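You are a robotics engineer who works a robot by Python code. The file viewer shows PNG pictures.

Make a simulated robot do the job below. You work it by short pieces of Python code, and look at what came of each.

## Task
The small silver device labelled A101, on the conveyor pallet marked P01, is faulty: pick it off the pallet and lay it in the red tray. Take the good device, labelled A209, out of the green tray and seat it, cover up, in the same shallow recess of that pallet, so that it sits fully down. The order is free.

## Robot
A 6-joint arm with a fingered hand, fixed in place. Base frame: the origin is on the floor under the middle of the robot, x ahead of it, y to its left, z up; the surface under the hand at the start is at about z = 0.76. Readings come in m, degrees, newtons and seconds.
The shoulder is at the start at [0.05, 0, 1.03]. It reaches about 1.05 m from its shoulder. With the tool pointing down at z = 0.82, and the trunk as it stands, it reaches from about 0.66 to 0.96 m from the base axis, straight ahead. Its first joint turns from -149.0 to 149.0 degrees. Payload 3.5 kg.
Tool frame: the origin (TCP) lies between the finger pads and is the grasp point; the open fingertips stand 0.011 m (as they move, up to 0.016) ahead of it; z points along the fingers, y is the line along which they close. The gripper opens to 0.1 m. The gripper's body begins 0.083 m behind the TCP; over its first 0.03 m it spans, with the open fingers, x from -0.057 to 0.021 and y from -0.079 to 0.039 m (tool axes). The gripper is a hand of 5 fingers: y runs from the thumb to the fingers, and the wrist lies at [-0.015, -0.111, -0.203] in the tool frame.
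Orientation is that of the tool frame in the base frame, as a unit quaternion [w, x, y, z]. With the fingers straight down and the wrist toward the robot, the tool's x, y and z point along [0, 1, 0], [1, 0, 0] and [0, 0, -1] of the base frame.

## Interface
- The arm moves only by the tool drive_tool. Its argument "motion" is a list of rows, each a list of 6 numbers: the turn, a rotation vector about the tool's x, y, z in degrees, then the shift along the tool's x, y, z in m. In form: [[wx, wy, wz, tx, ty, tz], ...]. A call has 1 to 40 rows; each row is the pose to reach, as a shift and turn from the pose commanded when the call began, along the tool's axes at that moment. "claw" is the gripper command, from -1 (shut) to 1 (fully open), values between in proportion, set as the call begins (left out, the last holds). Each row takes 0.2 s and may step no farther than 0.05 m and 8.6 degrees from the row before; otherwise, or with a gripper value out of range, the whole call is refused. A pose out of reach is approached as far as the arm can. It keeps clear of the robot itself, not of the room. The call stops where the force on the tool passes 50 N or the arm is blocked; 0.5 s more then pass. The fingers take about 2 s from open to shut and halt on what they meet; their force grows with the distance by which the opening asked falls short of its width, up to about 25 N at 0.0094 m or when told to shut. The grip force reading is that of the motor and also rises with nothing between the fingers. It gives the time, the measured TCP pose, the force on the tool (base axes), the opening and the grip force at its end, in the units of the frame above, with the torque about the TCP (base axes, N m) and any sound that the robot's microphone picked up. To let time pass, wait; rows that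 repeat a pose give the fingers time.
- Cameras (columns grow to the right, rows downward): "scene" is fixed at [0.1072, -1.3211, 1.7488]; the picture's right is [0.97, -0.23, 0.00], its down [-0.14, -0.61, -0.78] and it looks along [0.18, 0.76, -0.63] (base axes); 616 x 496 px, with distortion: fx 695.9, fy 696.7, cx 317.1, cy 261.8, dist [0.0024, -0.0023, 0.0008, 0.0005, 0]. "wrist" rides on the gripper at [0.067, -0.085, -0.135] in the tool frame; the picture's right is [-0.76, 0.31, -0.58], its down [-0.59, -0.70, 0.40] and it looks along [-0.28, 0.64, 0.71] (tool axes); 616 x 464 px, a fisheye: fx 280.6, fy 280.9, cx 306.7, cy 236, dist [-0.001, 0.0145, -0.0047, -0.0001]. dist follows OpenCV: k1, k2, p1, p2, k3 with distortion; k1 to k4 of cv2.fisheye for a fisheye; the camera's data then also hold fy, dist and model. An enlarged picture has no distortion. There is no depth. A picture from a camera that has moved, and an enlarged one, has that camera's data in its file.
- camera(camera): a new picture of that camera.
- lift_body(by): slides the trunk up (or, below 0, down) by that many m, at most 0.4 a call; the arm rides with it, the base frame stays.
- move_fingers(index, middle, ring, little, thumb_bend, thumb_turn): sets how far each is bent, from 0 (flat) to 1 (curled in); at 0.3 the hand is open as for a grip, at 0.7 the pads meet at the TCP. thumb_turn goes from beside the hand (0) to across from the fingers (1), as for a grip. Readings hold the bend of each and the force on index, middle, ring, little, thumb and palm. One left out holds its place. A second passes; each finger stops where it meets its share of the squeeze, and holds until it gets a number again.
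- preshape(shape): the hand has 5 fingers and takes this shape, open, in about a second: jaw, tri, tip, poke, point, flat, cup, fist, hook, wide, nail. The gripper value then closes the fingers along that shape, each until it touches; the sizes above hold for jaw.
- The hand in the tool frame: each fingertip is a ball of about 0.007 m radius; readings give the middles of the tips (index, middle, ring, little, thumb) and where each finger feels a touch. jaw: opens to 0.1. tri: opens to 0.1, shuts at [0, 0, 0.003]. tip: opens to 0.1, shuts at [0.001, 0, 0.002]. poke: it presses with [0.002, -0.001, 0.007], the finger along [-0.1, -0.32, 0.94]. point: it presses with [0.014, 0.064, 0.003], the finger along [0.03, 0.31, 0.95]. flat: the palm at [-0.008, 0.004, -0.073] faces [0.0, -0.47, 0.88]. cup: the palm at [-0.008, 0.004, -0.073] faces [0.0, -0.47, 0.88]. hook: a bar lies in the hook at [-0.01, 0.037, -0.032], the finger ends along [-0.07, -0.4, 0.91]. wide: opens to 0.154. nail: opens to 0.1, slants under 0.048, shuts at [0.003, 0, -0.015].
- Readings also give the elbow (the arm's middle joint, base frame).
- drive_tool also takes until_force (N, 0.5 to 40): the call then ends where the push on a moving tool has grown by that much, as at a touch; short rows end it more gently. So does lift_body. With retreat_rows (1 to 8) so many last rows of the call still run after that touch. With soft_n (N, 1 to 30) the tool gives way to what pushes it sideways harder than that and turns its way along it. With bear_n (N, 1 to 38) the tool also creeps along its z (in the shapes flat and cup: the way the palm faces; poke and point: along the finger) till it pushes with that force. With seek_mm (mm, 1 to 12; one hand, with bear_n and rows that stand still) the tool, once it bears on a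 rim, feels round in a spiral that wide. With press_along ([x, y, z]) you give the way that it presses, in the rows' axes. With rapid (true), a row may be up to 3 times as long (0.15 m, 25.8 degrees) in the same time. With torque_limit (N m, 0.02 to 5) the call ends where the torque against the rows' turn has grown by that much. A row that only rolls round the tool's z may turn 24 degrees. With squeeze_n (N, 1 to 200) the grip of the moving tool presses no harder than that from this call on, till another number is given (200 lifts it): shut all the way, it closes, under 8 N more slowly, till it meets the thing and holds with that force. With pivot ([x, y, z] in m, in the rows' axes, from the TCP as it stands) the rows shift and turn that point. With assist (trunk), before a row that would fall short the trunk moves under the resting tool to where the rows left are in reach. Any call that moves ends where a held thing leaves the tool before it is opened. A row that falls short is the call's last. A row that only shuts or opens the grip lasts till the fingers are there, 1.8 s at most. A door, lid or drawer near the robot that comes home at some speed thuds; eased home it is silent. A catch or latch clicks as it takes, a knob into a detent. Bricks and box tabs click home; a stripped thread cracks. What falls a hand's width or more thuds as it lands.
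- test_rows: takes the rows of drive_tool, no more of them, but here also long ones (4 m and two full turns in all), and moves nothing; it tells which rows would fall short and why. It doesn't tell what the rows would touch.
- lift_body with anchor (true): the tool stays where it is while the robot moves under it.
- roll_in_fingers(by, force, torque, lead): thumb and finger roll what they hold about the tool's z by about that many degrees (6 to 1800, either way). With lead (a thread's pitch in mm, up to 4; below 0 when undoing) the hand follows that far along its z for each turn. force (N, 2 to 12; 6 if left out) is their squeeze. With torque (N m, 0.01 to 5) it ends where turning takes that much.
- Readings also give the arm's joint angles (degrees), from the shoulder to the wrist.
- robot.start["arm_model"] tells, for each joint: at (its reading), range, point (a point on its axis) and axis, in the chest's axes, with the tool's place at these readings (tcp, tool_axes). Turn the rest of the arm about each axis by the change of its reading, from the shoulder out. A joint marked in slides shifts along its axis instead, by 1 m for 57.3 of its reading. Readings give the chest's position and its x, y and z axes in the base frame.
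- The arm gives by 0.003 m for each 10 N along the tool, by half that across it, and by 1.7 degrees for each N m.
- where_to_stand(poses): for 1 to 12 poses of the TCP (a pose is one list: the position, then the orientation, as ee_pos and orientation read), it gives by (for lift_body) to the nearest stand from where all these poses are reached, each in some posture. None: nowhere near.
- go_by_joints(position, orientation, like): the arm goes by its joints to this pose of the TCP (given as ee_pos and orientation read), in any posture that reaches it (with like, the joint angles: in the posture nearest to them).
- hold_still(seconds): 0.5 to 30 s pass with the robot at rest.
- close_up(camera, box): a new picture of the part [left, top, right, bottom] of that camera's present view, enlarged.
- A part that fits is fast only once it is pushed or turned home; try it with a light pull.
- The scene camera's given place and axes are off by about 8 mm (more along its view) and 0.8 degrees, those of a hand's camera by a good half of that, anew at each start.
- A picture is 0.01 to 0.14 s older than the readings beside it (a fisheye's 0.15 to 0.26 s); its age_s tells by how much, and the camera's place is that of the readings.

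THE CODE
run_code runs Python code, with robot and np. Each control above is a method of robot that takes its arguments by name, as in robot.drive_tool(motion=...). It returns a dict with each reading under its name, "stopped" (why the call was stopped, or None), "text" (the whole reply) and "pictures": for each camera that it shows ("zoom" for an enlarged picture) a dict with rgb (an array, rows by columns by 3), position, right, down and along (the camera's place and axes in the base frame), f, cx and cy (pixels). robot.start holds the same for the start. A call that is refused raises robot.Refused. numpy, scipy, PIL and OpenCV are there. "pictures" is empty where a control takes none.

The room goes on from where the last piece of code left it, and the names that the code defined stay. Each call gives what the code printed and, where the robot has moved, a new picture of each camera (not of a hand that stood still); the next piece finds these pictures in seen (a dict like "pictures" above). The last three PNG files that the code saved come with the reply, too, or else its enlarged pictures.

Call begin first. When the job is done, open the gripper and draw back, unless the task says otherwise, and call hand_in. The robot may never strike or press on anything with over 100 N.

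Request:
begin()

```text
The code runs in /workdir/runs/start0.
time: 0.0
ee_pos: [0.6332, -0.3901, 1.2396]
orientation: [0.0, 0.707, 0.707, 0.0]
force: [0.5, 0.3, -0.1]
torque: [0.02, 0.01, 0.0]
grip_width: 0.0997
finger_force: 0.0
shape: jaw
bend: [0.3, 0.3, 0.3, 0.3, 0.3, 0.98]
finger forces: [0.0, 0.0, 0.1, 0.1, 0.0, 0.0]
fingertips: [[0.0055, 0.0554, -0.0001], [-0.0106, 0.0573, 0.0037], [-0.028, 0.0571, 0.0007], [-0.0432, 0.0524, -0.0206], [-0.0002, -0.058, 0.0027]]
joint angles: [40.5, 123.6, 0.0, 15.3, 23.1, -93.5, -32.9]
elbow: [0.4579, -0.3522, 1.3894]
trunk travel left (down, up): [-0.525, 0.185]
chest position: [-0.0005, -0.0007, 1.0304]
chest axes: [[1.0, 0.0, 0.0008], [0.0, 1.0, 0.0002], [-0.0008, -0.0002, 1.0]]
at 0 s; pictures: scene, wrist
```

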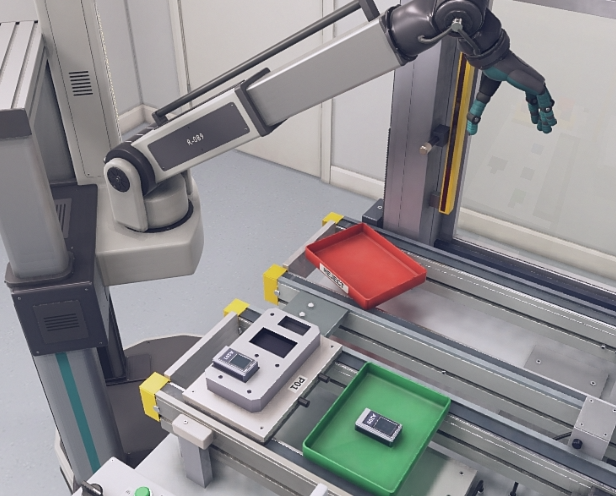

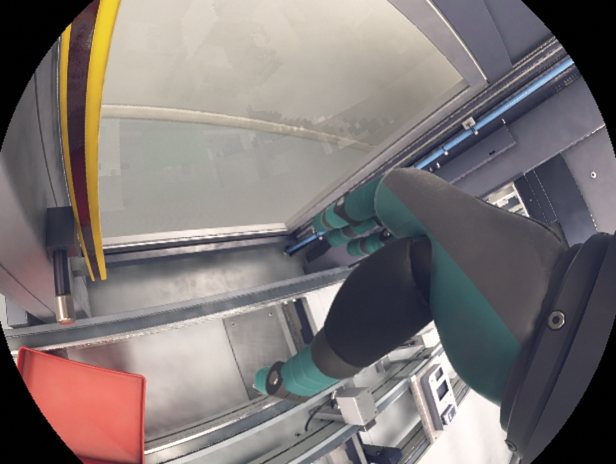

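```python
import numpy as np, cv2
from PIL import Image
for k,v in robot.start.items():
    if k!='pictures': print(k, v)
for c,p in robot.start['pictures'].items():
    print(c,{k:v for k,v in p.items() if k!='rgb'})
a=robot.close_up(camera='scene',box=[170,290,350,450])
b=robot.close_up(camera='scene',box=[290,340,470,496])
c=robot.close_up(camera='scene',box=[200,330,280,394])
for r in (a,b,c):
    print({k:v for k,v in r['pictures']['zoom'].items() if k!='rgb'}, r['pictures']['zoom']['rgb'].shape)
```

```text
stopped None
text time: 0.0
ee_pos: [0.6332, -0.3901, 1.2396]
orientation: [0.0, 0.707, 0.707, 0.0]
force: [0.5, 0.3, -0.1]
torque: [0.02, 0.01, 0.0]
grip_width: 0.0997
finger_force: 0.0
shape: jaw
bend: [0.3, 0.3, 0.3, 0.3, 0.3, 0.98]
finger forces: [0.0, 0.0, 0.1, 0.1, 0.0, 0.0]
fingertips: [[0.0055, 0.0554, -0.0001], [-0.0106, 0.0573, 0.0037], [-0.028, 0.0571, 0.0007], [-0.0432, 0.0524, -0.0206], [-0.0002, -0.058, 0.0027]]
joint angles: [40.5, 123.6, 0.0, 15.3, 23.1, -93.5, -32.9]
elbow: [0.4579, -0.3522, 1.3894]
trunk travel left (down, up): [-0.525, 0.185]
chest position: [-0.0005, -0.0007, 1.0304]
chest axes: [[1.0, 0.0, 0.0008], [0.0, 1.0, 0.0002], [-0.0008, -0.0002, 1.0]]
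time 0.0
ee_pos [0.6332, -0.3901, 1.2396]
orientation [0.0, 0.707, 0.707, 0.0]
force [0.5, 0.3, -0.1]
torque [0.02, 0.01, 0.0]
grip_width 0.0997
finger_force 0.0
shape jaw
bend [0.3, 0.3, 0.3, 0.3, 0.3, 0.98]
finger forces [0.0, 0.0, 0.1, 0.1, 0.0, 0.0]
fingertips [[0.0055, 0.0554, -0.0001], [-0.0106, 0.0573, 0.0037], [-0.028, 0.0571, 0.0007], [-0.0432, 0.0524, -0.0206], [-0.0002, -0.058, 0.0027]]
joint angles [40.5, 123.6, 0.0, 15.3, 23.1, -93.5, -32.9]
elbow [0.4579, -0.3522, 1.3894]
trunk travel left (down, up) [-0.525, 0.185]
chest position [-0.0005, -0.0007, 1.0304]
chest axes [[1.0, 0.0, 0.0008], [0.0, 1.0, 0.0002], [-0.0008, -0.0002, 1.0]]
arm_model {'at': [40.54, 123.59, 0.0, 15.26, 23.09, -93.47, -32.91], 'range': [[-147.0, 147.0], [38.0, 138.0], [0.0, 0.0], [0.0, 19.0], [-164.0, 164.0], [-115.0, 115.0], [-172.0, 172.0]], 'point': [[0.0507, 0.0002, -0.1297], [0.0508, 0.0002, 0.0003], [0.2789, -0.1946, 0.1993], [0.4603, -0.3497, 0.3577], [0.4603, -0.3497, 0.3577], [0.5236, -0.4038, 0.413], [0.5627, -0.4038, 0.361]], 'axis': [[-0.0008, -0.0002, -1.0], [-0.65, -0.7599, 0.0007], [0.0, 0.0, 0.0], [0.6335, -0.5413, 0.5529], [0.6335, -0.5413, 0.5529], [-0.4333, -0.8402, -0.3261], [0.6016, -0.0002, -0.7988]], 'slides': [False, False, False, True, False, False, False], 'tcp': [0.6348, -0.3889, 0.21], 'tool_axes': [[-0.0009, 1.0, -0.0009], [1.0, 0.0009, -0.0003], [-0.0003, -0.0009, -1.0]]}
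scene {'position': array([ 0.1072, -1.3211,  1.7488]), 'right': array([ 0.9742, -0.2255,  0.    ]), 'down': array([-0.1412, -0.6101, -0.7796]), 'along': array([ 0.1758,  0.7595, -0.6263]), 'f': 695.9, 'cx': 317.1, 'cy': 261.8, 'fy': 696.7, 'dist': array([ 0.0024, -0.0023,  0.0008,  0.0005,  0.    ]), 'model': 'radial', 'age_s': 0.032}
wrist {'position': array([ 0.5481, -0.3224,  1.374 ]), 'right': array([ 0.3071, -0.7567,  0.5772]), 'down': array([-0.7022, -0.5895, -0.3993]), 'along': array([ 0.6424, -0.2826, -0.7124]), 'f': 280.6, 'cx': 306.7, 'cy': 236.0, 'fy': 280.9, 'dist': array([-0.001 ,  0.0145, -0.0047, -0.0001]), 'model': 'fisheye', 'age_s': 0.211}
{'position': array([ 0.1072, -1.3211,  1.7488]), 'right': array([ 0.9742, -0.2255,  0.    ]), 'down': array([-0.1412, -0.6101, -0.7796]), 'along': array([ 0.1758,  0.7595, -0.6263]), 'f': 2180.4, 'cx': 486.8, 'cy': -88.2, 'age_s': 0.032} (500, 616, 3)
{'position': array([ 0.1072, -1.3211,  1.7488]), 'right': array([ 0.9742, -0.2255,  0.    ]), 'down': array([-0.1412, -0.6101, -0.7796]), 'along': array([ 0.1758,  0.7595, -0.6263]), 'f': 2237.2, 'cx': 105.9, 'cy': -250.9, 'age_s': 0.032} (500, 616, 3)
{'position': array([ 0.1072, -1.3211,  1.7488]), 'right': array([ 0.9742, -0.2255,  0.    ]), 'down': array([-0.1412, -0.6101, -0.7796]), 'along': array([ 0.1758,  0.7595, -0.6263]), 'f': 5355.8, 'cx': 901.1, 'cy': -519.5, 'age_s': 0.032} (500, 616, 3)
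at 0 s; pictures: 002_zoom.png, 003_zoom.png, 004_zoom.png
```

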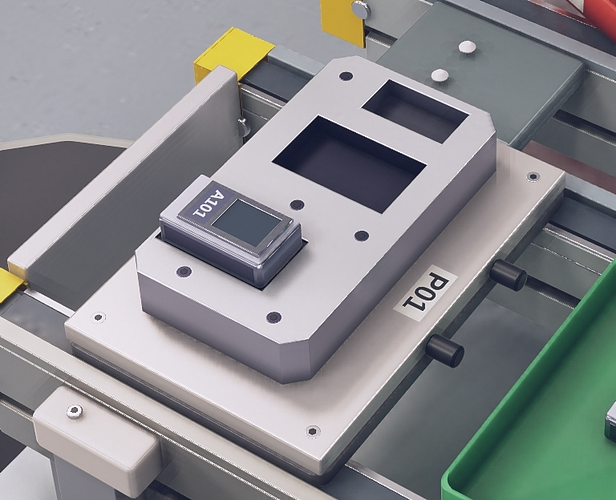

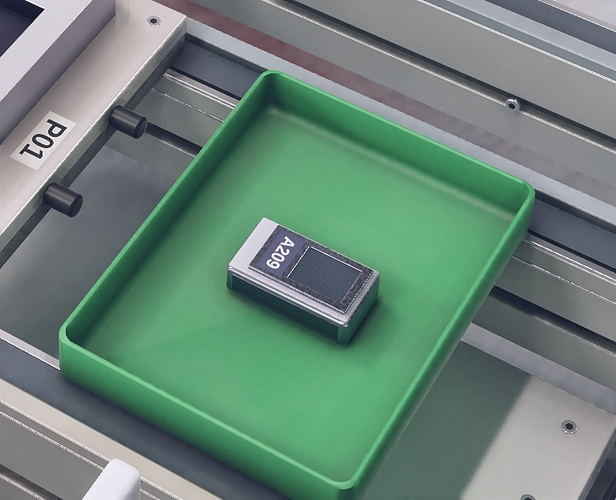

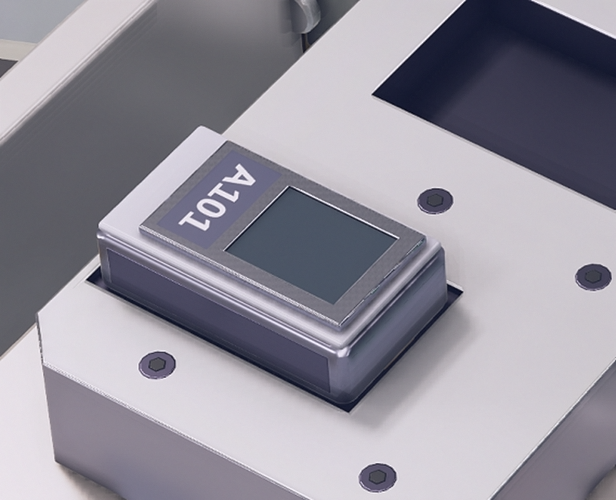

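```python
from scipy.spatial.transform import Rotation as Rot
np.set_printoptions(precision=4,suppress=True)
Z0=dict(a=a['pictures']['zoom'],b=b['pictures']['zoom'],c=c['pictures']['zoom'])
def ray(p,u,v):
    fy=p.get('fy',p['f'])
    K=np.array([[p['f'],0,p['cx']],[0,fy,p['cy']],[0,0,1.]])
    pt=np.array([[[u,v]]],float)
    if p.get('model')=='fisheye':
        xd=(u-p['cx'])/p['f']; yd=(v-p['cy'])/fy; td=np.hypot(xd,yd); k=p['dist']; t=td
        for _ in range(20):
            t=td/(1+k[0]*t**2+k[1]*t**4+k[2]*t**6+k[3]*t**8)
        s=np.sin(t)/max(td,1e-9); d=np.array([xd*s,yd*s,np.cos(t)])
    elif 'dist' in p:
        x,y=cv2.undistortPoints(pt,K,np.array(p['dist']))[0,0]; d=np.array([x,y,1])
    else:
        d=np.array([(u-p['cx'])/p['f'],(v-p['cy'])/fy,1])
    w=d[0]*np.array(p['right'])+d[1]*np.array(p['down'])+d[2]*np.array(p['along'])
    return np.array(p['position']),w/np.linalg.norm(w)
def atz(p,u,v,z):
    o,d=ray(p,u,v); return o+d*(z-o[2])/d[2]
def proj(p,X):
    X=np.array(X,float)-p['position']; c=np.array([X@p['right'],X@p['down'],X@p['along']]); fy=p.get('fy',p['f'])
    if p.get('model')=='fisheye':
        r=np.hypot(c[0],c[1]); t=np.arctan2(r,c[2]); k=p['dist']
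        td=t*(1+k[0]*t**2+k[1]*t**4+k[2]*t**6+k[3]*t**8)
        return np.array([p['cx']+p['f']*td*c[0]/r,p['cy']+fy*td*c[1]/r])
    return np.array([p['cx']+p['f']*c[0]/c[2],p['cy']+fy*c[1]/c[2]])
def tri(rays):
    A=np.zeros((3,3));B=np.zeros(3)
    for o,d in rays:
        M=np.eye(3)-np.outer(d,d);A+=M;B+=M@o
    X=np.linalg.solve(A,B)
    return X,[np.linalg.norm(np.cross(X-o,d)) for o,d in rays]
S0=robot.start['pictures']['scene'];W0=robot.start['pictures']['wrist']
print('red tray corner',tri([ray(S0,427,269),ray(W0,144,376)]))
print('red tray corner',tri([ray(S0,363,223),ray(W0,20,348)]))
for z in (0.85,0.9):
    print(z)
    for n,(u,v) in dict(A101=(236,360),A209=(379,423),red=(366,265),r1=(305,246),r2=(363,223),r3=(427,269),r4=(367,302),g1=(368,361),g2=(450,399),g3=(392,490),g4=(303,445),post=(410,240)).items():
        print(n,atz(S0,u,v,z))
    print([atz(Z0['c'],u,v,z) for u,v in [(228,141),(427,237),(339,326),(139,226)]])
r=robot.close_up(camera='scene',box=[260,170,480,350])
r=robot.close_up(camera='scene',box=[0,250,308,496])
r=robot.close_up(camera='scene',box=[308,0,616,250])
```

```text
red tray corner (array([ 0.5446, -0.3585,  0.8987]), [np.float64(0.002499036135518592), np.float64(0.002499036135518667)])
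red tray corner (array([ 0.4643, -0.1733,  0.8954]), [np.float64(0.008613706206420702), np.float64(0.008613706206420777)])
0.85
A101 [ 0.1589 -0.4667  0.85  ]
A209 [ 0.3632 -0.6542  0.85  ]
red [ 0.4548 -0.2639  0.85  ]
r1 [ 0.3465 -0.1733  0.85  ]
r2 [ 0.4895 -0.1205  0.85  ]
r3 [ 0.5722 -0.3043  0.85  ]
r4 [ 0.4252 -0.3729  0.85  ]
g1 [ 0.3838 -0.5211  0.85  ]
g2 [ 0.4921 -0.6335  0.85  ]
g3 [ 0.3461 -0.7748  0.85  ]
g4 [ 0.2358 -0.6682  0.85  ]
post [ 0.5705 -0.2034  0.85  ]
[array([ 0.1519, -0.4345,  0.85  ]), array([ 0.1922, -0.4749,  0.85  ]), array([ 0.1687, -0.4973,  0.85  ]), array([ 0.1286, -0.4567,  0.85  ])]
0.9
A101 [ 0.1561 -0.5142  0.9   ]
A209 [ 0.349  -0.6913  0.9   ]
red [ 0.4355 -0.3227  0.9   ]
r1 [ 0.3332 -0.2371  0.9   ]
r2 [ 0.4682 -0.1873  0.9   ]
r3 [ 0.5463 -0.3609  0.9   ]
r4 [ 0.4075 -0.4257  0.9   ]
g1 [ 0.3685 -0.5656  0.9   ]
g2 [ 0.4707 -0.6718  0.9   ]
g3 [ 0.3329 -0.8052  0.9   ]
g4 [ 0.2287 -0.7045  0.9   ]
post [ 0.5447 -0.2656  0.9   ]
[array([ 0.1494, -0.4839,  0.9   ]), array([ 0.1874, -0.522 ,  0.9   ]), array([ 0.1653, -0.5431,  0.9   ]), array([ 0.1274, -0.5048,  0.9   ])]
at 0 s; pictures: 005_zoom.png, 006_zoom.png, 007_zoom.png
```

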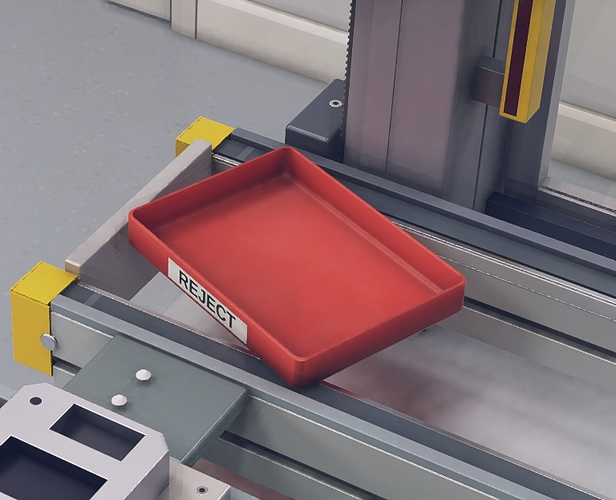

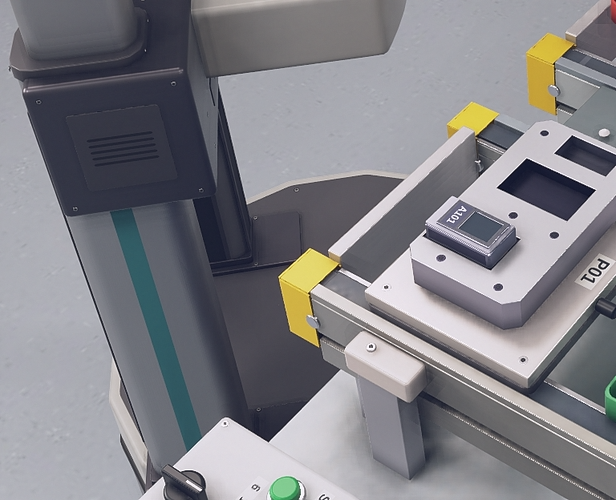

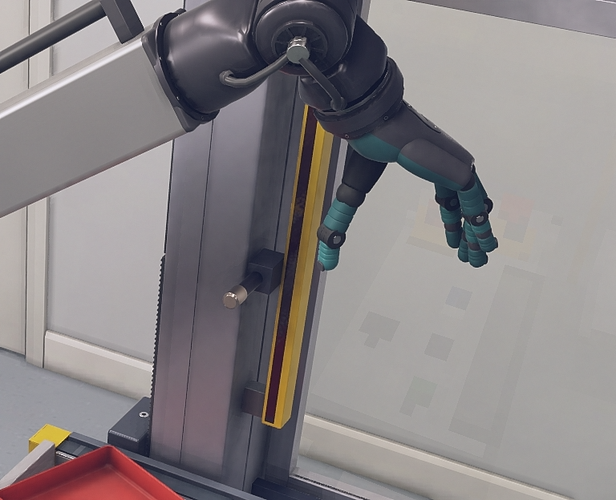

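```python
from scipy.spatial.transform import Slerp
def q2R(q): return Rot.from_quat([q[1],q[2],q[3],q[0]])
def R2q(R):
    x,y,z,w=R.as_quat(); return [float(w),float(x),float(y),float(z)]
def down(yaw):  # tool y heading in degrees
    y=np.array([np.cos(np.radians(yaw)),np.sin(np.radians(yaw)),0]); z=np.array([0,0,-1.]); x=np.cross(y,z)
    return Rot.from_matrix(np.c_[x,y,z])
ST=dict(r=robot.start)
def cur():
    r=ST['r']; return np.array(r['ee_pos']),q2R(r['orientation'])
def rows_to(p,R,step=0.03,ang=6,start=None):
    p0,R0=start or cur()
    dp=R0.inv().apply(np.array(p)-p0); rv=(R0.inv()*R).as_rotvec(degrees=True)
    n=int(max(1,np.ceil(np.linalg.norm(dp)/step),np.ceil(np.linalg.norm(rv)/ang)))
    return [[float(v) for v in np.r_[rv*i/n,dp*i/n]] for i in range(1,n+1)]
def show(r,full=False):
    ST['r']=r
    R=q2R(r['orientation']).as_matrix()
    print('t',r['time'],'stop',r['stopped'],'pos',r['ee_pos'],'yaw %.2f'%np.degrees(np.arctan2(R[1,1],R[0,1])),'z',R[:,2],'F',r['force'],'T',r['torque'],'w',r['grip_width'],'ff',r['finger_force'],r.get('finger forces'),'J',r.get('joint angles'),'chest',r.get('chest position'))
    if full: print(r['text'])
    for k in r:
        if 'sound' in k or 'heard' in k: print(k,r[k])
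    return r
def go(p,R=None,step=0.03,ang=6,**kw):
    if R is None: R=cur()[1]
    rows=rows_to(p,R,step,ang)
    assert len(rows)<=40,len(rows)
    return show(robot.drive_tool(motion=rows,**kw))
def test(p,R):
    print(robot.test_rows(motion=rows_to(p,R,0.04,8))['text'])
test([0.36,-0.6,1.12],down(-90))
for nm,p,yw in [('A101',[0.156,-0.515,0.9],-135),('A101up',[0.156,-0.515,1.0],-135),('A101b',[0.156,-0.515,0.9],45),('A101c',[0.156,-0.515,0.9],-45),('A209',[0.355,-0.68,0.88],-125),('red',[0.44,-0.31,0.88],0),('red',[0.44,-0.31,0.88],20),('red',[0.44,-0.31,0.88],-70),('red',[0.44,-0.31,0.88],-90)]:
    print(nm,yw,robot.where_to_stand(poses=[list(p)+R2q(down(yw))])['text'])
```

```text
every row is in reach
fingertips at the last pose, as now bent (base frame): [[0.367, -0.654, 1.12], [0.35, -0.656, 1.116], [0.333, -0.656, 1.12], [0.318, -0.652, 1.141], [0.361, -0.541, 1.117]]
A101 -135 by: -0.1
A101up -135 by: 0.0
A101b 45 by: 0.1
A101c -45 by: -0.2
A209 -125 by: 0.0
red 0 by: -0.2
red 20 by: None
red -70 by: -0.3
red -90 by: -0.2
at 0 s; pictures: scene, wrist
```

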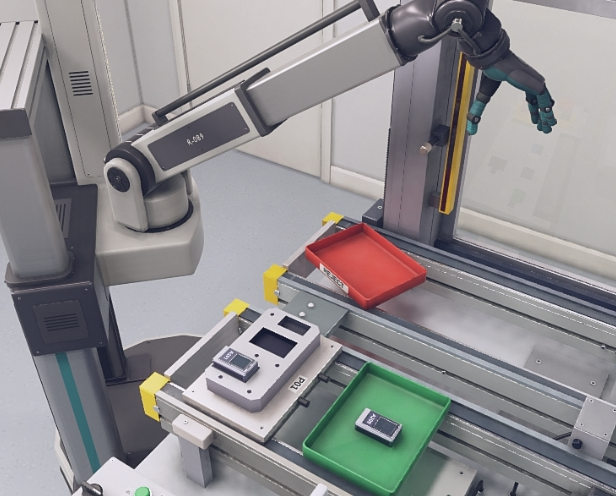

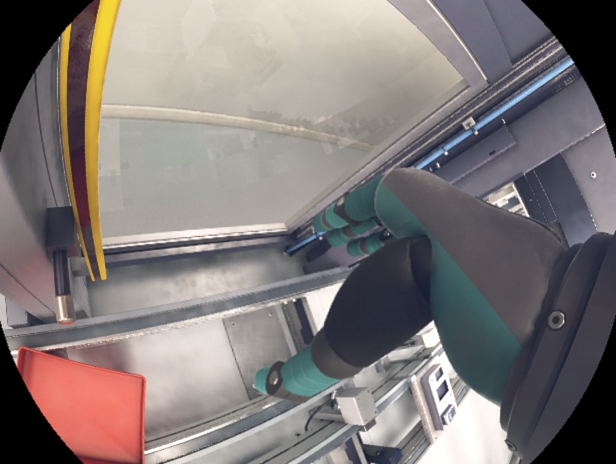

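```python
r=go([0.36,-0.6,1.12],down(-90),step=0.025,ang=5)
```

```text
t 4.8 stop None pos [0.3599, -0.6005, 1.1183] yaw -89.66 z [ 0.004 -0.002 -1.   ] F [-0.5, 0.3, -0.5] T [-0.04, 0.02, 0.01] w 0.0997 ff 0.0 [0.0, 0.0, 0.1, 0.1, 0.1, 0.0] J [58.8, 117.1, 0.0, 9.2, -18.0, -84.3, 27.3] chest [-0.0009, -0.001, 1.0304]
at 5 s; pictures: scene, wrist
```

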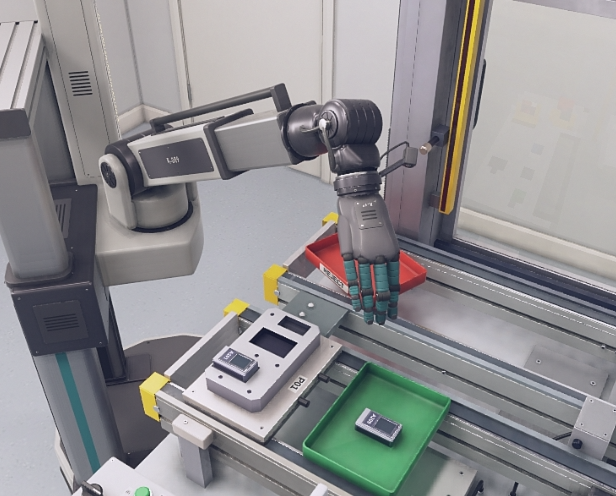

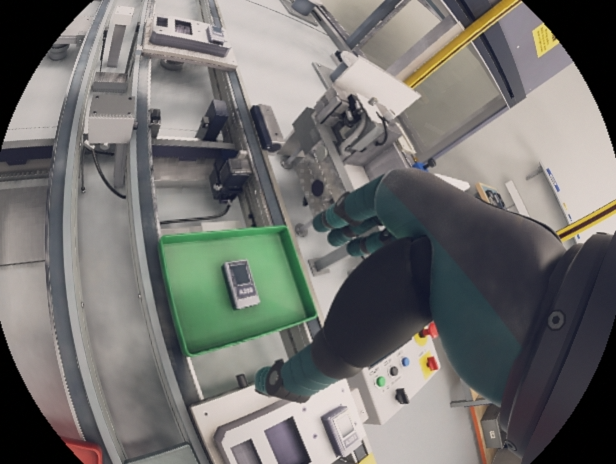

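```python
W1=seen['wrist']
print({k:v for k,v in W1.items() if k!='rgb'})
def zoom(cam,box):
    r=robot.close_up(camera=cam,box=[int(round(v)) for v in box]); return r['pictures']['zoom']
Z1g=zoom('wrist',[190,245,290,325])
Z1p=zoom('wrist',[285,384,385,464])
Z0g=zoom('scene',[339,393,419,457])
```

```text
{'position': array([ 0.4257, -0.5142,  1.2537]), 'right': array([-0.7561, -0.3106,  0.5761]), 'down': array([-0.5926,  0.6986, -0.4011]), 'along': array([-0.2778, -0.6446, -0.7123]), 'f': 280.6, 'cx': 306.7, 'cy': 236.0, 'fy': 280.9, 'dist': array([-0.001 ,  0.0145, -0.0047, -0.0001]), 'model': 'fisheye', 'age_s': 0.233}
at 5 s; pictures: 021_zoom.png, 022_zoom.png, 023_zoom.png
```

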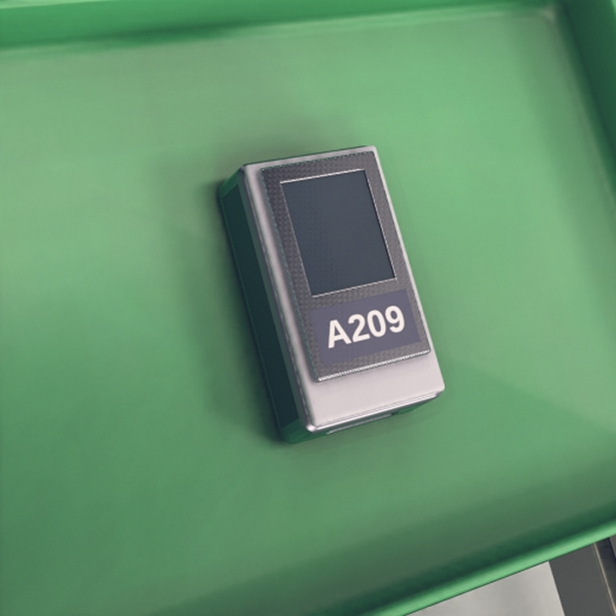

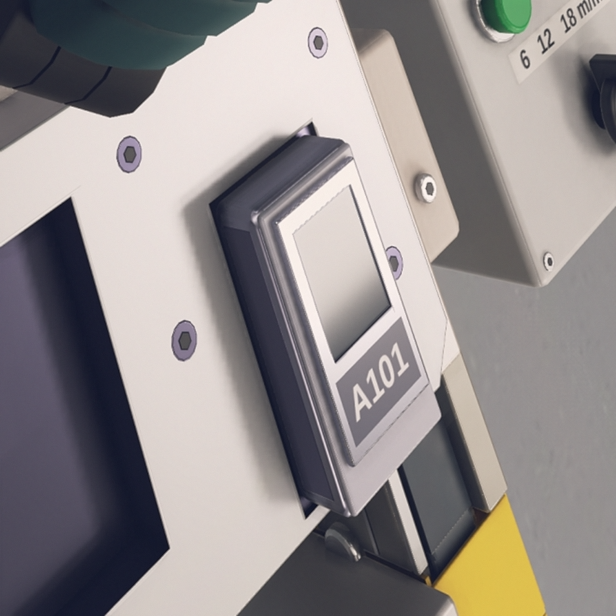

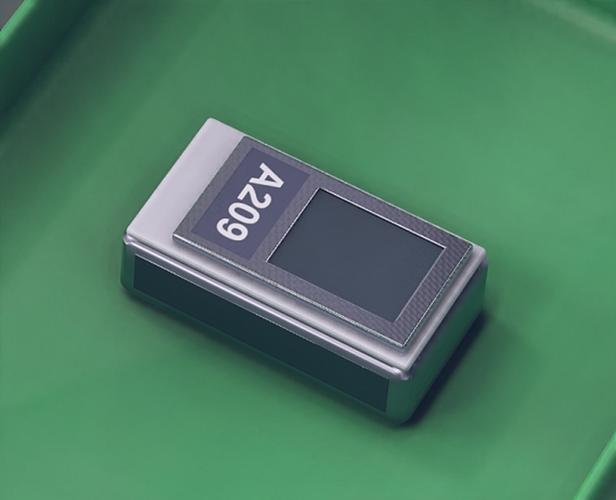

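```python
OBS=[]  # (name, pic, u,v, cam, toolpose)
def add(pic,cam,pts,pose=None):
    for n,(u,v) in pts.items(): OBS.append((n,pic,u,v,cam,pose))
P1=cur()
add(Z1g,'w',dict(gTL=(280,183),gTR=(364,169),gBR=(397,278),gBL=(312,296)),P1)
add(Z0g,'s',dict(gBL=(320,188),gTL=(445,247),gTR=(391,323),gBR=(267,261)))
add(Z1p,'w',dict(aTL=(292,232),aTR=(350,184),aBR=(391,307),aBL=(336,361),s1=(184,341),s2=(129,154),s3=(394,263),s4=(318,42),rTL=(210,204),rTR=(312,121),rBL=(305,518)),P1)
add(Z0['c'],'s',dict(aBL=(289,186),aTL=(398,238),aTR=(333,305),aBR=(224,250),s1=(435,201),s2=(594,277),s3=(157,365),s4=(378,478),rTL=(464,292),rTR=(350,412),rBR=(85,281)))
def triall():
    out={}
    for n in dict.fromkeys(o[0] for o in OBS):
        rs=[ray(o[1],o[2],o[3]) for o in OBS if o[0]==n]
        if len(rs)>1:
            X,e=tri(rs); out[n]=X; print(n,X,np.array(e)*1000)
    return out
PT=triall()
test([0.17,-0.56,1.04],down(-135))
```

```text
gTL [ 0.3742 -0.7003  0.9002] [0.0458 0.0458]
gTR [ 0.358  -0.7162  0.9015] [0.007 0.007]
gBR [ 0.3377 -0.6963  0.9017] [1.2783 1.2783]
gBL [ 0.3537 -0.6804  0.9   ] [1.0573 1.0573]
aTL [ 0.172  -0.5634  0.9533] [7.5338 7.5338]
aTR [ 0.1565 -0.5791  0.9542] [7.5989 7.5989]
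aBR [ 0.1371 -0.559   0.9549] [8.2459 8.2459]
aBL [ 0.1523 -0.5438  0.9544] [8.3593 8.3593]
s1 [ 0.1826 -0.5354  0.9335] [8.1125 8.1125]
s2 [ 0.2114 -0.5648  0.9325] [7.0098 7.0098]
s3 [ 0.1207 -0.5709  0.9373] [8.0799 8.0799]
s4 [ 0.1599 -0.611   0.9359] [6.7769 6.7769]
rTL [ 0.1843 -0.5634  0.9341] [7.6353 7.6353]
rTR [ 0.1569 -0.592   0.9358] [7.2295 7.2295]
every row is in reach
fingertips at the last pose, as now bent (base frame): [[0.136, -0.601, 1.043], [0.123, -0.59, 1.039], [0.111, -0.578, 1.043], [0.103, -0.565, 1.064], [0.212, -0.517, 1.04]]
at 5 s; pictures: scene, wrist
```

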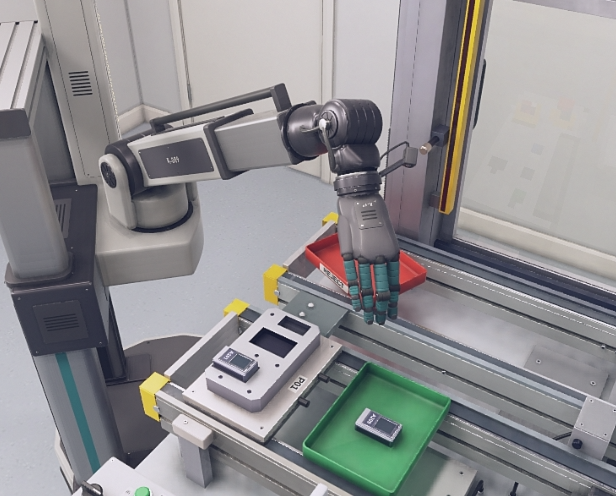

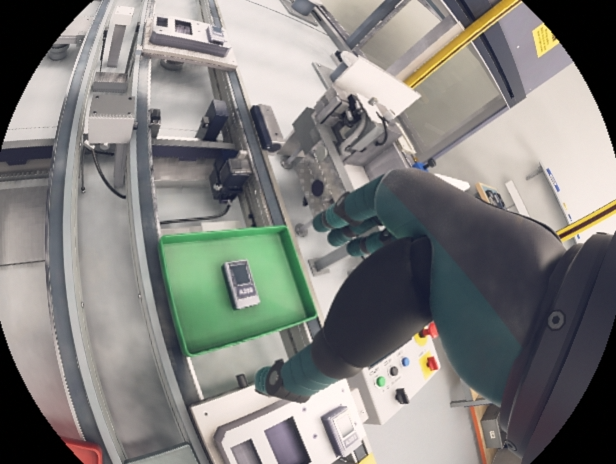

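```python
r=go([0.17,-0.56,1.06],down(-135),step=0.025,ang=5)
def wz(X,half=55):
    p=robot.camera(camera='wrist')['pictures']['wrist']; u,v=proj(p,X); print('centre',u,v)
    u=np.clip(u,half,616-half); v=np.clip(v,half,464-half)
    return zoom('wrist',[u-half,v-half,u+half,v+half])
P2=cur()
Z2p=wz([0.16,-0.565,0.94],65)
Z2g=wz([0.35,-0.69,0.9],45)
```

```text
t 7.3 stop None pos [0.1705, -0.5594, 1.0604] yaw -135.28 z [-0.0011  0.0026 -1.    ] F [-0.7, 0.4, -0.4] T [0.01, 0.0, -0.02] w 0.0997 ff 0.0 [0.0, 0.0, 0.0, 0.0, 0.0, 0.0] J [67.8, 114.8, 0.0, 4.5, -34.3, -97.4, 57.6] chest [-0.0012, -0.0002, 1.0288]
centre 241.81201147069766 310.59052223445474
centre 43.491252082118365 227.52820992872012
at 7 s; pictures: scene, wrist, 028_zoom.png, 030_zoom.png
```

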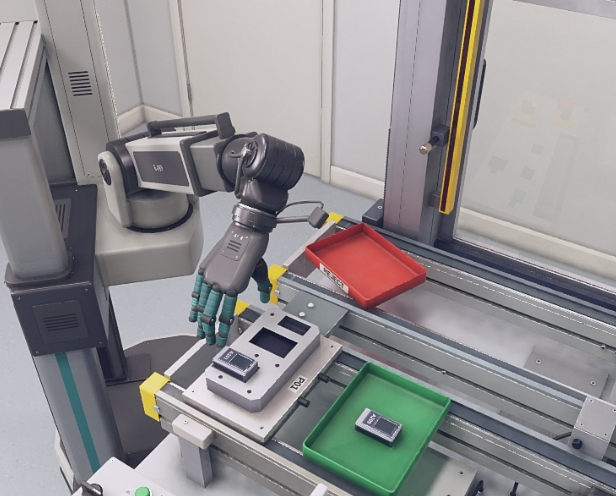

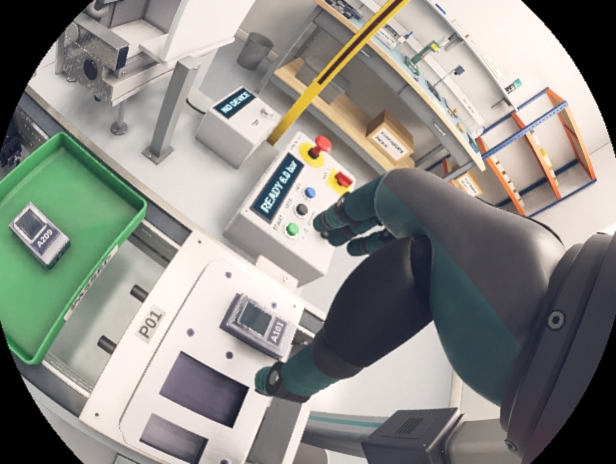

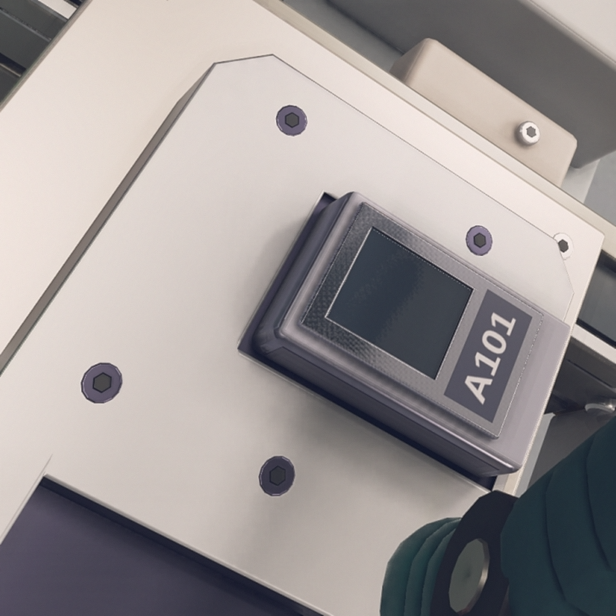

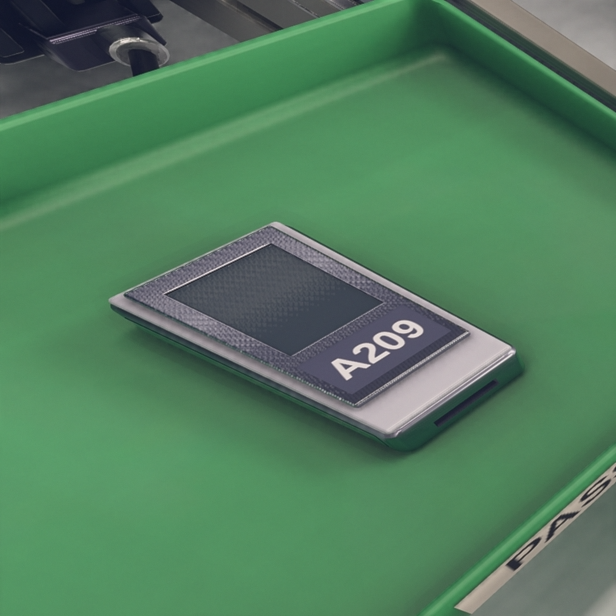

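```python
add(Z2p,'w',dict(aTL=(326,317),aTR=(373,227),aBR=(473,289),aBL=(435,380),s1=(276.5,476),s2=(101.5,383),s3=(479.5,241),s4=(291.5,120),rTL=(237,349),rTR=(324,192)),P2)
add(Z2g,'w',dict(gTL=(164,294),gTR=(271,243),gBR=(384,303),gBL=(291,356)),P2)
for Z in (Z1g,Z1p,Z2p,Z2g): print({k:v for k,v in Z.items() if k!='rgb'})
r=go([0.22,-0.62,1.04],down(-170),step=0.025,ang=5)
P3=cur()
Z3p=wz([0.16,-0.565,0.94],65)
Z3g=wz([0.35,-0.69,0.9],45)
```

```text
{'position': array([ 0.4257, -0.5142,  1.2537]), 'right': array([-0.7561, -0.3106,  0.5761]), 'down': array([-0.5926,  0.6986, -0.4011]), 'along': array([-0.2778, -0.6446, -0.7123]), 'f': 1547.0, 'cx': 708.0, 'cy': 13.3, 'age_s': 0.233}
{'position': array([ 0.4257, -0.5142,  1.2537]), 'right': array([-0.7561, -0.3106,  0.5761]), 'down': array([-0.5926,  0.6986, -0.4011]), 'along': array([-0.2778, -0.6446, -0.7123]), 'f': 1225.4, 'cx': 140.5, 'cy': -713.9, 'age_s': 0.233}
{'position': array([ 0.2797, -0.5455,  1.1954]), 'right': array([-0.7504,  0.321 ,  0.5779]), 'down': array([ 0.0848,  0.9137, -0.3974]), 'along': array([-0.6556, -0.2493, -0.7128]), 'f': 1110.1, 'cx': 611.2, 'cy': -39.9, 'age_s': 0.205}
{'position': array([ 0.2797, -0.5455,  1.1954]), 'right': array([-0.7504,  0.321 ,  0.5779]), 'down': array([ 0.0848,  0.9137, -0.3974]), 'along': array([-0.6556, -0.2493, -0.7128]), 'f': 647.9, 'cx': 1243.7, 'cy': 341.1, 'age_s': 0.205}
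t 9.1 stop None pos [0.2205, -0.6191, 1.0429] yaw -170.18 z [-0.0013 -0.0015 -1.    ] F [0.2, -0.5, 0.0] T [0.02, 0.01, -0.01] w 0.0997 ff 0.1 [0.1, 0.0, 0.0, 0.0, 0.0, 0.0] J [64.4, 108.4, 0.0, 11.6, -39.5, -113.9, 91.0] chest [-0.001, -0.0005, 1.0288]
centre 309.8592160625728 307.58501122543333
centre 87.57913772733644 372.6607713570028
at 9 s; pictures: scene, wrist, 034_zoom.png, 036_zoom.png
```

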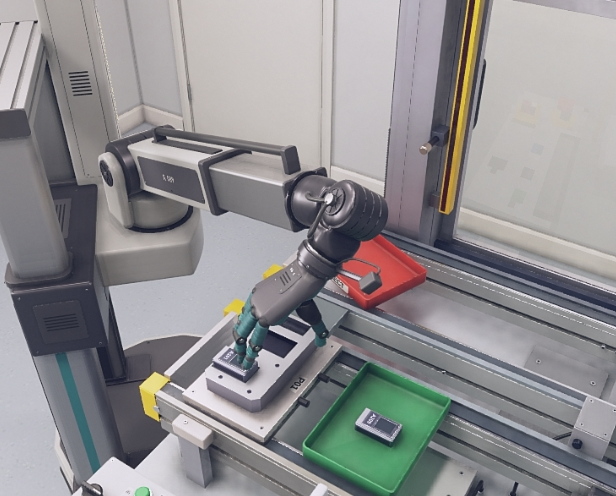

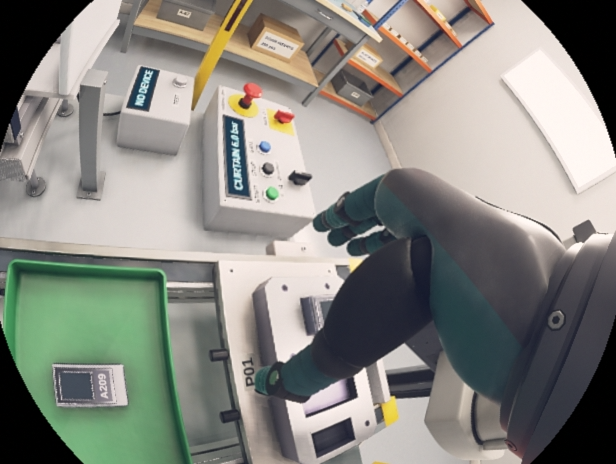

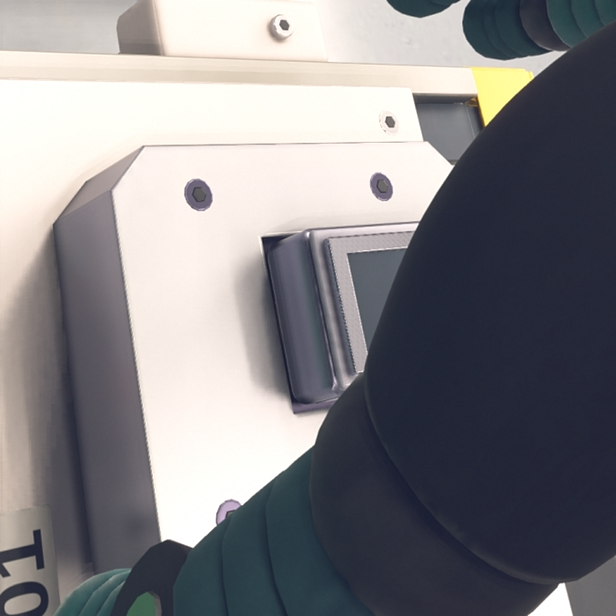

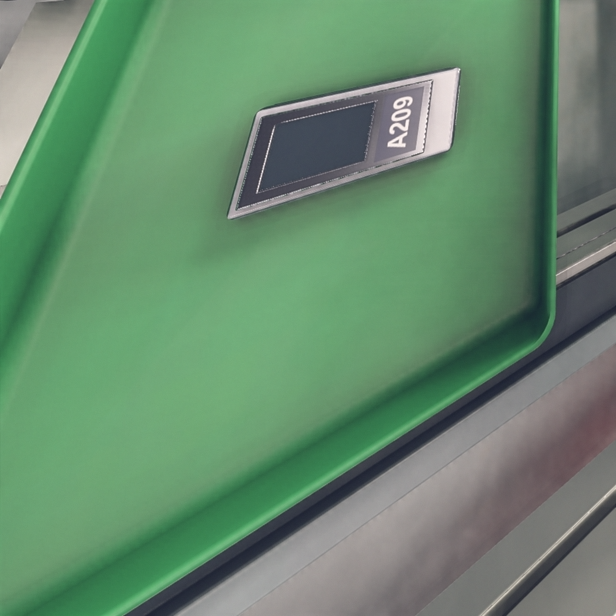

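```python
add(Z3p,'w',dict(aTR=(347,252),s3=(381,186.5),s4=(198.5,194.5),rTL=(294,414),rTR=(261,237)),P3)
add(Z3g,'w',dict(gTL=(258,193),gTR=(275,125),gBR=(376,100),gBL=(365,161)),P3)
r=go([0.19,-0.63,1.03],down(-90),step=0.025,ang=5)
P4=cur()
Z4p=wz([0.16,-0.565,0.94],60)
Z4g=wz([0.35,-0.69,0.9],45)
```

```text
t 12.8 stop None pos [0.1899, -0.6289, 1.0294] yaw -89.66 z [-0.     0.004 -1.   ] F [0.5, -0.7, -0.6] T [0.01, 0.01, -0.01] w 0.0997 ff 0.2 [0.0, 0.1, 0.1, 0.1, 0.0, 0.0] J [76.3, 110.8, 0.0, 5.2, -8.3, -74.9, 12.9] chest [-0.0013, -0.0004, 1.0288]
centre 246.83594466733257 396.6198873844683
centre 139.1629547576083 185.88262884082206
at 13 s; pictures: scene, wrist, 040_zoom.png, 042_zoom.png
```

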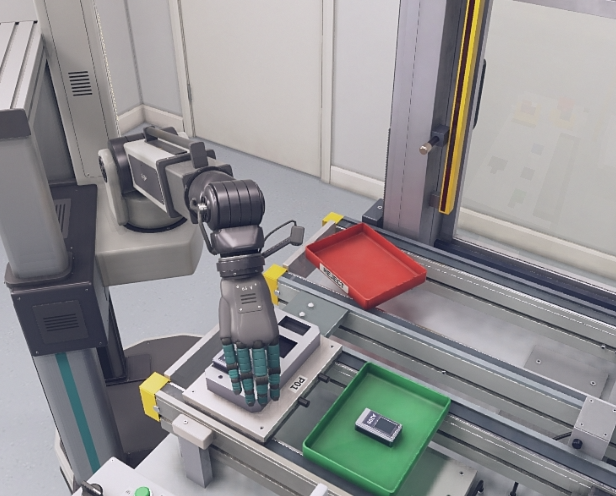

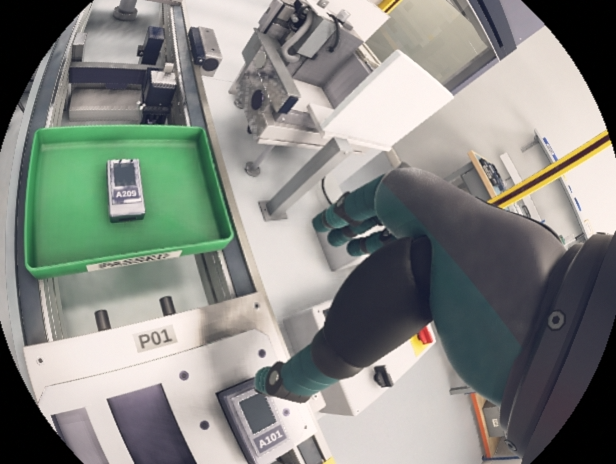

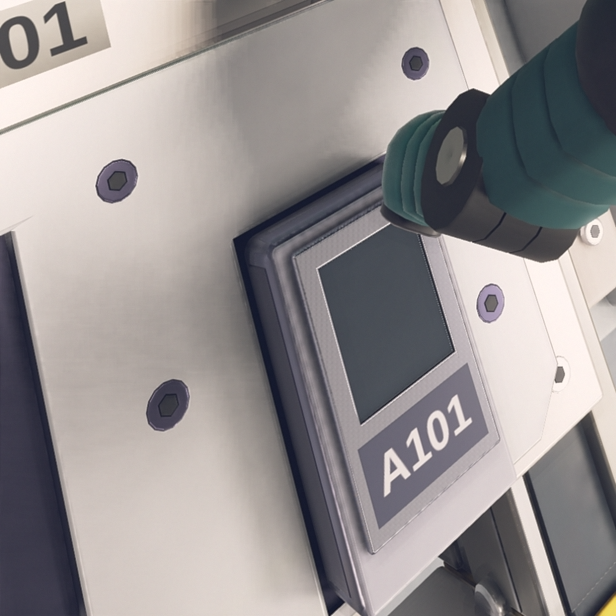

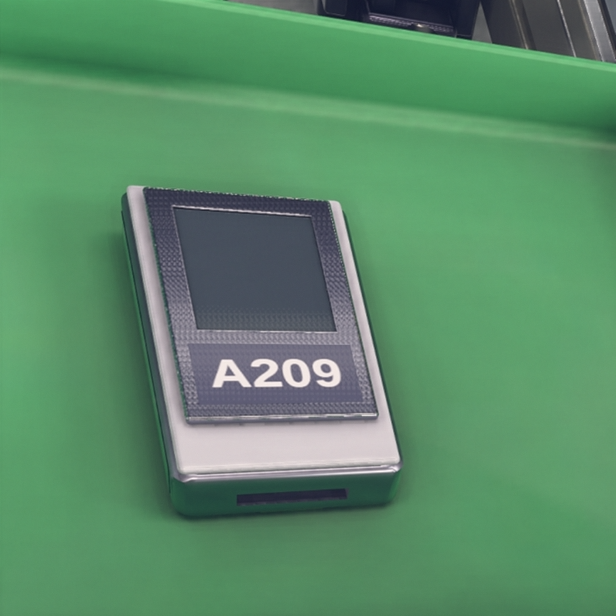

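```python
add(Z4p,'w',dict(aTL=(318,268),aBR=(455,352),aBL=(361,423),s1=(167.5,405),s2=(117,181),s3=(490,303),s4=(415,63),rTL=(233,240)),P4)
add(Z4g,'w',dict(gTL=(173,206),gTR=(312,215),gBR=(337,331),gBL=(197,330)),P4)
from scipy.optimize import least_squares
def corr(p,x):
    # x: rotvec (cam axes), shift (cam axes)
    M=np.c_[p['right'],p['down'],p['along']]
    U,_,Vt=np.linalg.svd(M); M=U@Vt
    M2=M@Rot.from_rotvec(x[:3]).as_matrix()
    q=dict(p); q['position']=p['position']+M@x[3:6]; q['right'],q['down'],q['along']=M2.T
    return q
def bundle(verbose=True):
    names=[n for n in dict.fromkeys(o[0] for o in OBS) if sum(o[0]==n for o in OBS)>1]
    X0=np.array([tri([ray(o[1],o[2],o[3]) for o in OBS if o[0]==n])[0] for n in names])
    ob=[o for o in OBS if o[0] in names]
    views=list(dict.fromkeys(tuple(np.round(o[1]['position'],4)) for o in ob if o[4]=='w'))
    nv=len(views)
    def res(x):
        out=[]; V=x[12:12+6*nv].reshape(-1,6); X=x[12+6*nv:].reshape(-1,3)
        for n,p,u,v,cam,pose in ob:
            if cam=='w': xx=x[:6]+V[views.index(tuple(np.round(p['position'],4)))]
            else: xx=x[6:12]
            q=corr(p,xx)
            out+=list((proj(q,X[names.index(n)])-[u,v])/1.0)
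        out+=list(x[:3]/np.radians(0.4))+list(x[3:6]/0.004)+list(x[6:9]/np.radians(0.7))+list(x[9:12]/0.008)
        out+=list((V[:,:3]/np.radians(0.06)).ravel())+list((V[:,3:]/0.0003).ravel())
        return np.array(out)
    s=least_squares(res,np.r_[np.zeros(12+6*nv),X0.ravel()],x_scale=0.001)
    x=s.x; cov=np.linalg.inv(s.jac.T@s.jac); sd=np.sqrt(np.diag(cov))
    X=x[12+6*nv:].reshape(-1,3)
    if verbose:
        print('rms px',np.sqrt(np.mean(s.fun[:2*len(ob)]**2)),'max',np.abs(s.fun[:2*len(ob)]).max())
        print('wrist',np.degrees(x[:3]),x[3:6]*1000,'sd',np.degrees(sd[:3]),sd[3:6]*1000); print('scene',np.degrees(x[6:9]),x[9:12]*1000)
        print('views',np.c_[np.degrees(x[12:12+6*nv].reshape(-1,6)[:,:3]),x[12:12+6*nv].reshape(-1,6)[:,3:]*1000])
        for n,Xi,si in zip(names,X,sd[12+6*nv:].reshape(-1,3)): print(n,Xi,si*1000)
    return x[:6],x[6:12],dict(zip(names,X))
CW,CS,PT=bundle()
```

```text
rms px 1.4049269333019332 max 4.307160977435615
wrist [-0.2807  0.6351  0.5591] [-2.741  -1.8387  3.4252] sd [0.1333 0.1325 0.162 ] [2.1875 1.624  2.6548]
scene [ 0.5377 -0.4928 -0.0187] [  9.2795 -10.2279 -10.9101]
views [[ 0.0063 -0.2913 -0.3357 -0.5114  0.3549  0.2458]
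 [ 0.3268 -0.3413 -0.4628  0.335  -0.5707 -1.1553]
 [ 0.2202 -0.1144 -0.3338  0.0468  0.0657  0.4173]
 [-0.5596  0.7614  1.1449  0.1143  0.1398  0.5115]]
gTL [ 0.3771 -0.6914  0.9172] [0.5922 0.6523 3.8135]
gTR [ 0.3614 -0.7069  0.9176] [0.5966 0.6485 3.8062]
gBR [ 0.3417 -0.6872  0.9179] [0.5452 0.5903 3.8049]
gBL [ 0.3573 -0.6719  0.9173] [0.5407 0.5938 3.8132]
aTL [ 0.1785 -0.5579  0.9664] [0.4547 0.4533 3.7997]
aTR [ 0.163  -0.573   0.9664] [0.4729 0.4807 3.7884]
aBR [ 0.1434 -0.5536  0.9669] [0.5194 0.5058 3.8027]
aBL [ 0.1587 -0.5386  0.9668] [0.5054 0.4835 3.8161]
s1 [ 0.189  -0.5312  0.9479] [0.4671 0.4372 3.8568]
s2 [ 0.2177 -0.5597  0.9476] [0.4091 0.4062 3.828 ]
s3 [ 0.1271 -0.5649  0.9488] [0.535  0.5226 3.8171]
s4 [ 0.1665 -0.6042  0.9482] [0.4597 0.4702 3.7897]
rTL [ 0.1909 -0.5579  0.9481] [0.4344 0.4286 3.8209]
rTR [ 0.1634 -0.5857  0.9483] [0.4684 0.4701 3.8039]
at 13 s; pictures: none, as the robot has not moved
```

```python
r=show(robot.hold_still(seconds=1.0))
P4b=cur()
Z4pb=wz([0.16,-0.565,0.94],60)
Z4gb=wz([0.35,-0.69,0.9],45)
for Z in (Z4p,Z4pb,Z4g,Z4gb): print({k:v for k,v in Z.items() if k!='rgb'})
```

```text
t 13.8 stop None pos [0.1898, -0.6288, 1.0294] yaw -89.77 z [-0.     0.004 -1.   ] F [0.1, -0.6, -0.5] T [0.0, 0.0, 0.0] w 0.0997 ff 0.0 [0.0, 0.0, 0.0, 0.0, 0.0, 0.0] J [76.3, 110.8, 0.0, 5.2, -8.4, -74.9, 13.0] chest [-0.0012, -0.0004, 1.0288]
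centre 246.90785172371255 396.470690402262
centre 138.7669923603066 185.98603006973838
{'position': array([ 0.2573, -0.5441,  1.1646]), 'right': array([-0.7554, -0.3136,  0.5753]), 'down': array([-0.5924,  0.702 , -0.3953]), 'along': array([-0.2799, -0.6394, -0.7161]), 'f': 869.0, 'cx': 562.7, 'cy': -326.7, 'age_s': 0.231}
{'position': array([ 0.2573, -0.5442,  1.1647]), 'right': array([-0.7564, -0.3117,  0.575 ]), 'down': array([-0.5905,  0.7035, -0.3955]), 'along': array([-0.2813, -0.6386, -0.7162]), 'f': 873.5, 'cx': 563.4, 'cy': -324.8, 'age_s': 0.202}
{'position': array([ 0.2573, -0.5441,  1.1646]), 'right': array([-0.7554, -0.3136,  0.5753]), 'down': array([-0.5924,  0.702 , -0.3953]), 'along': array([-0.2799, -0.6394, -0.7161]), 'f': 1176.1, 'cx': 1165.6, 'cy': 579.2, 'age_s': 0.231}
{'position': array([ 0.2573, -0.5442,  1.1647]), 'right': array([-0.7564, -0.3117,  0.575 ]), 'down': array([-0.5905,  0.7035, -0.3955]), 'along': array([-0.2813, -0.6386, -0.7162]), 'f': 1176.1, 'cx': 1165.6, 'cy': 579.2, 'age_s': 0.202}
at 14 s; pictures: scene, wrist, 046_zoom.png, 048_zoom.png
```

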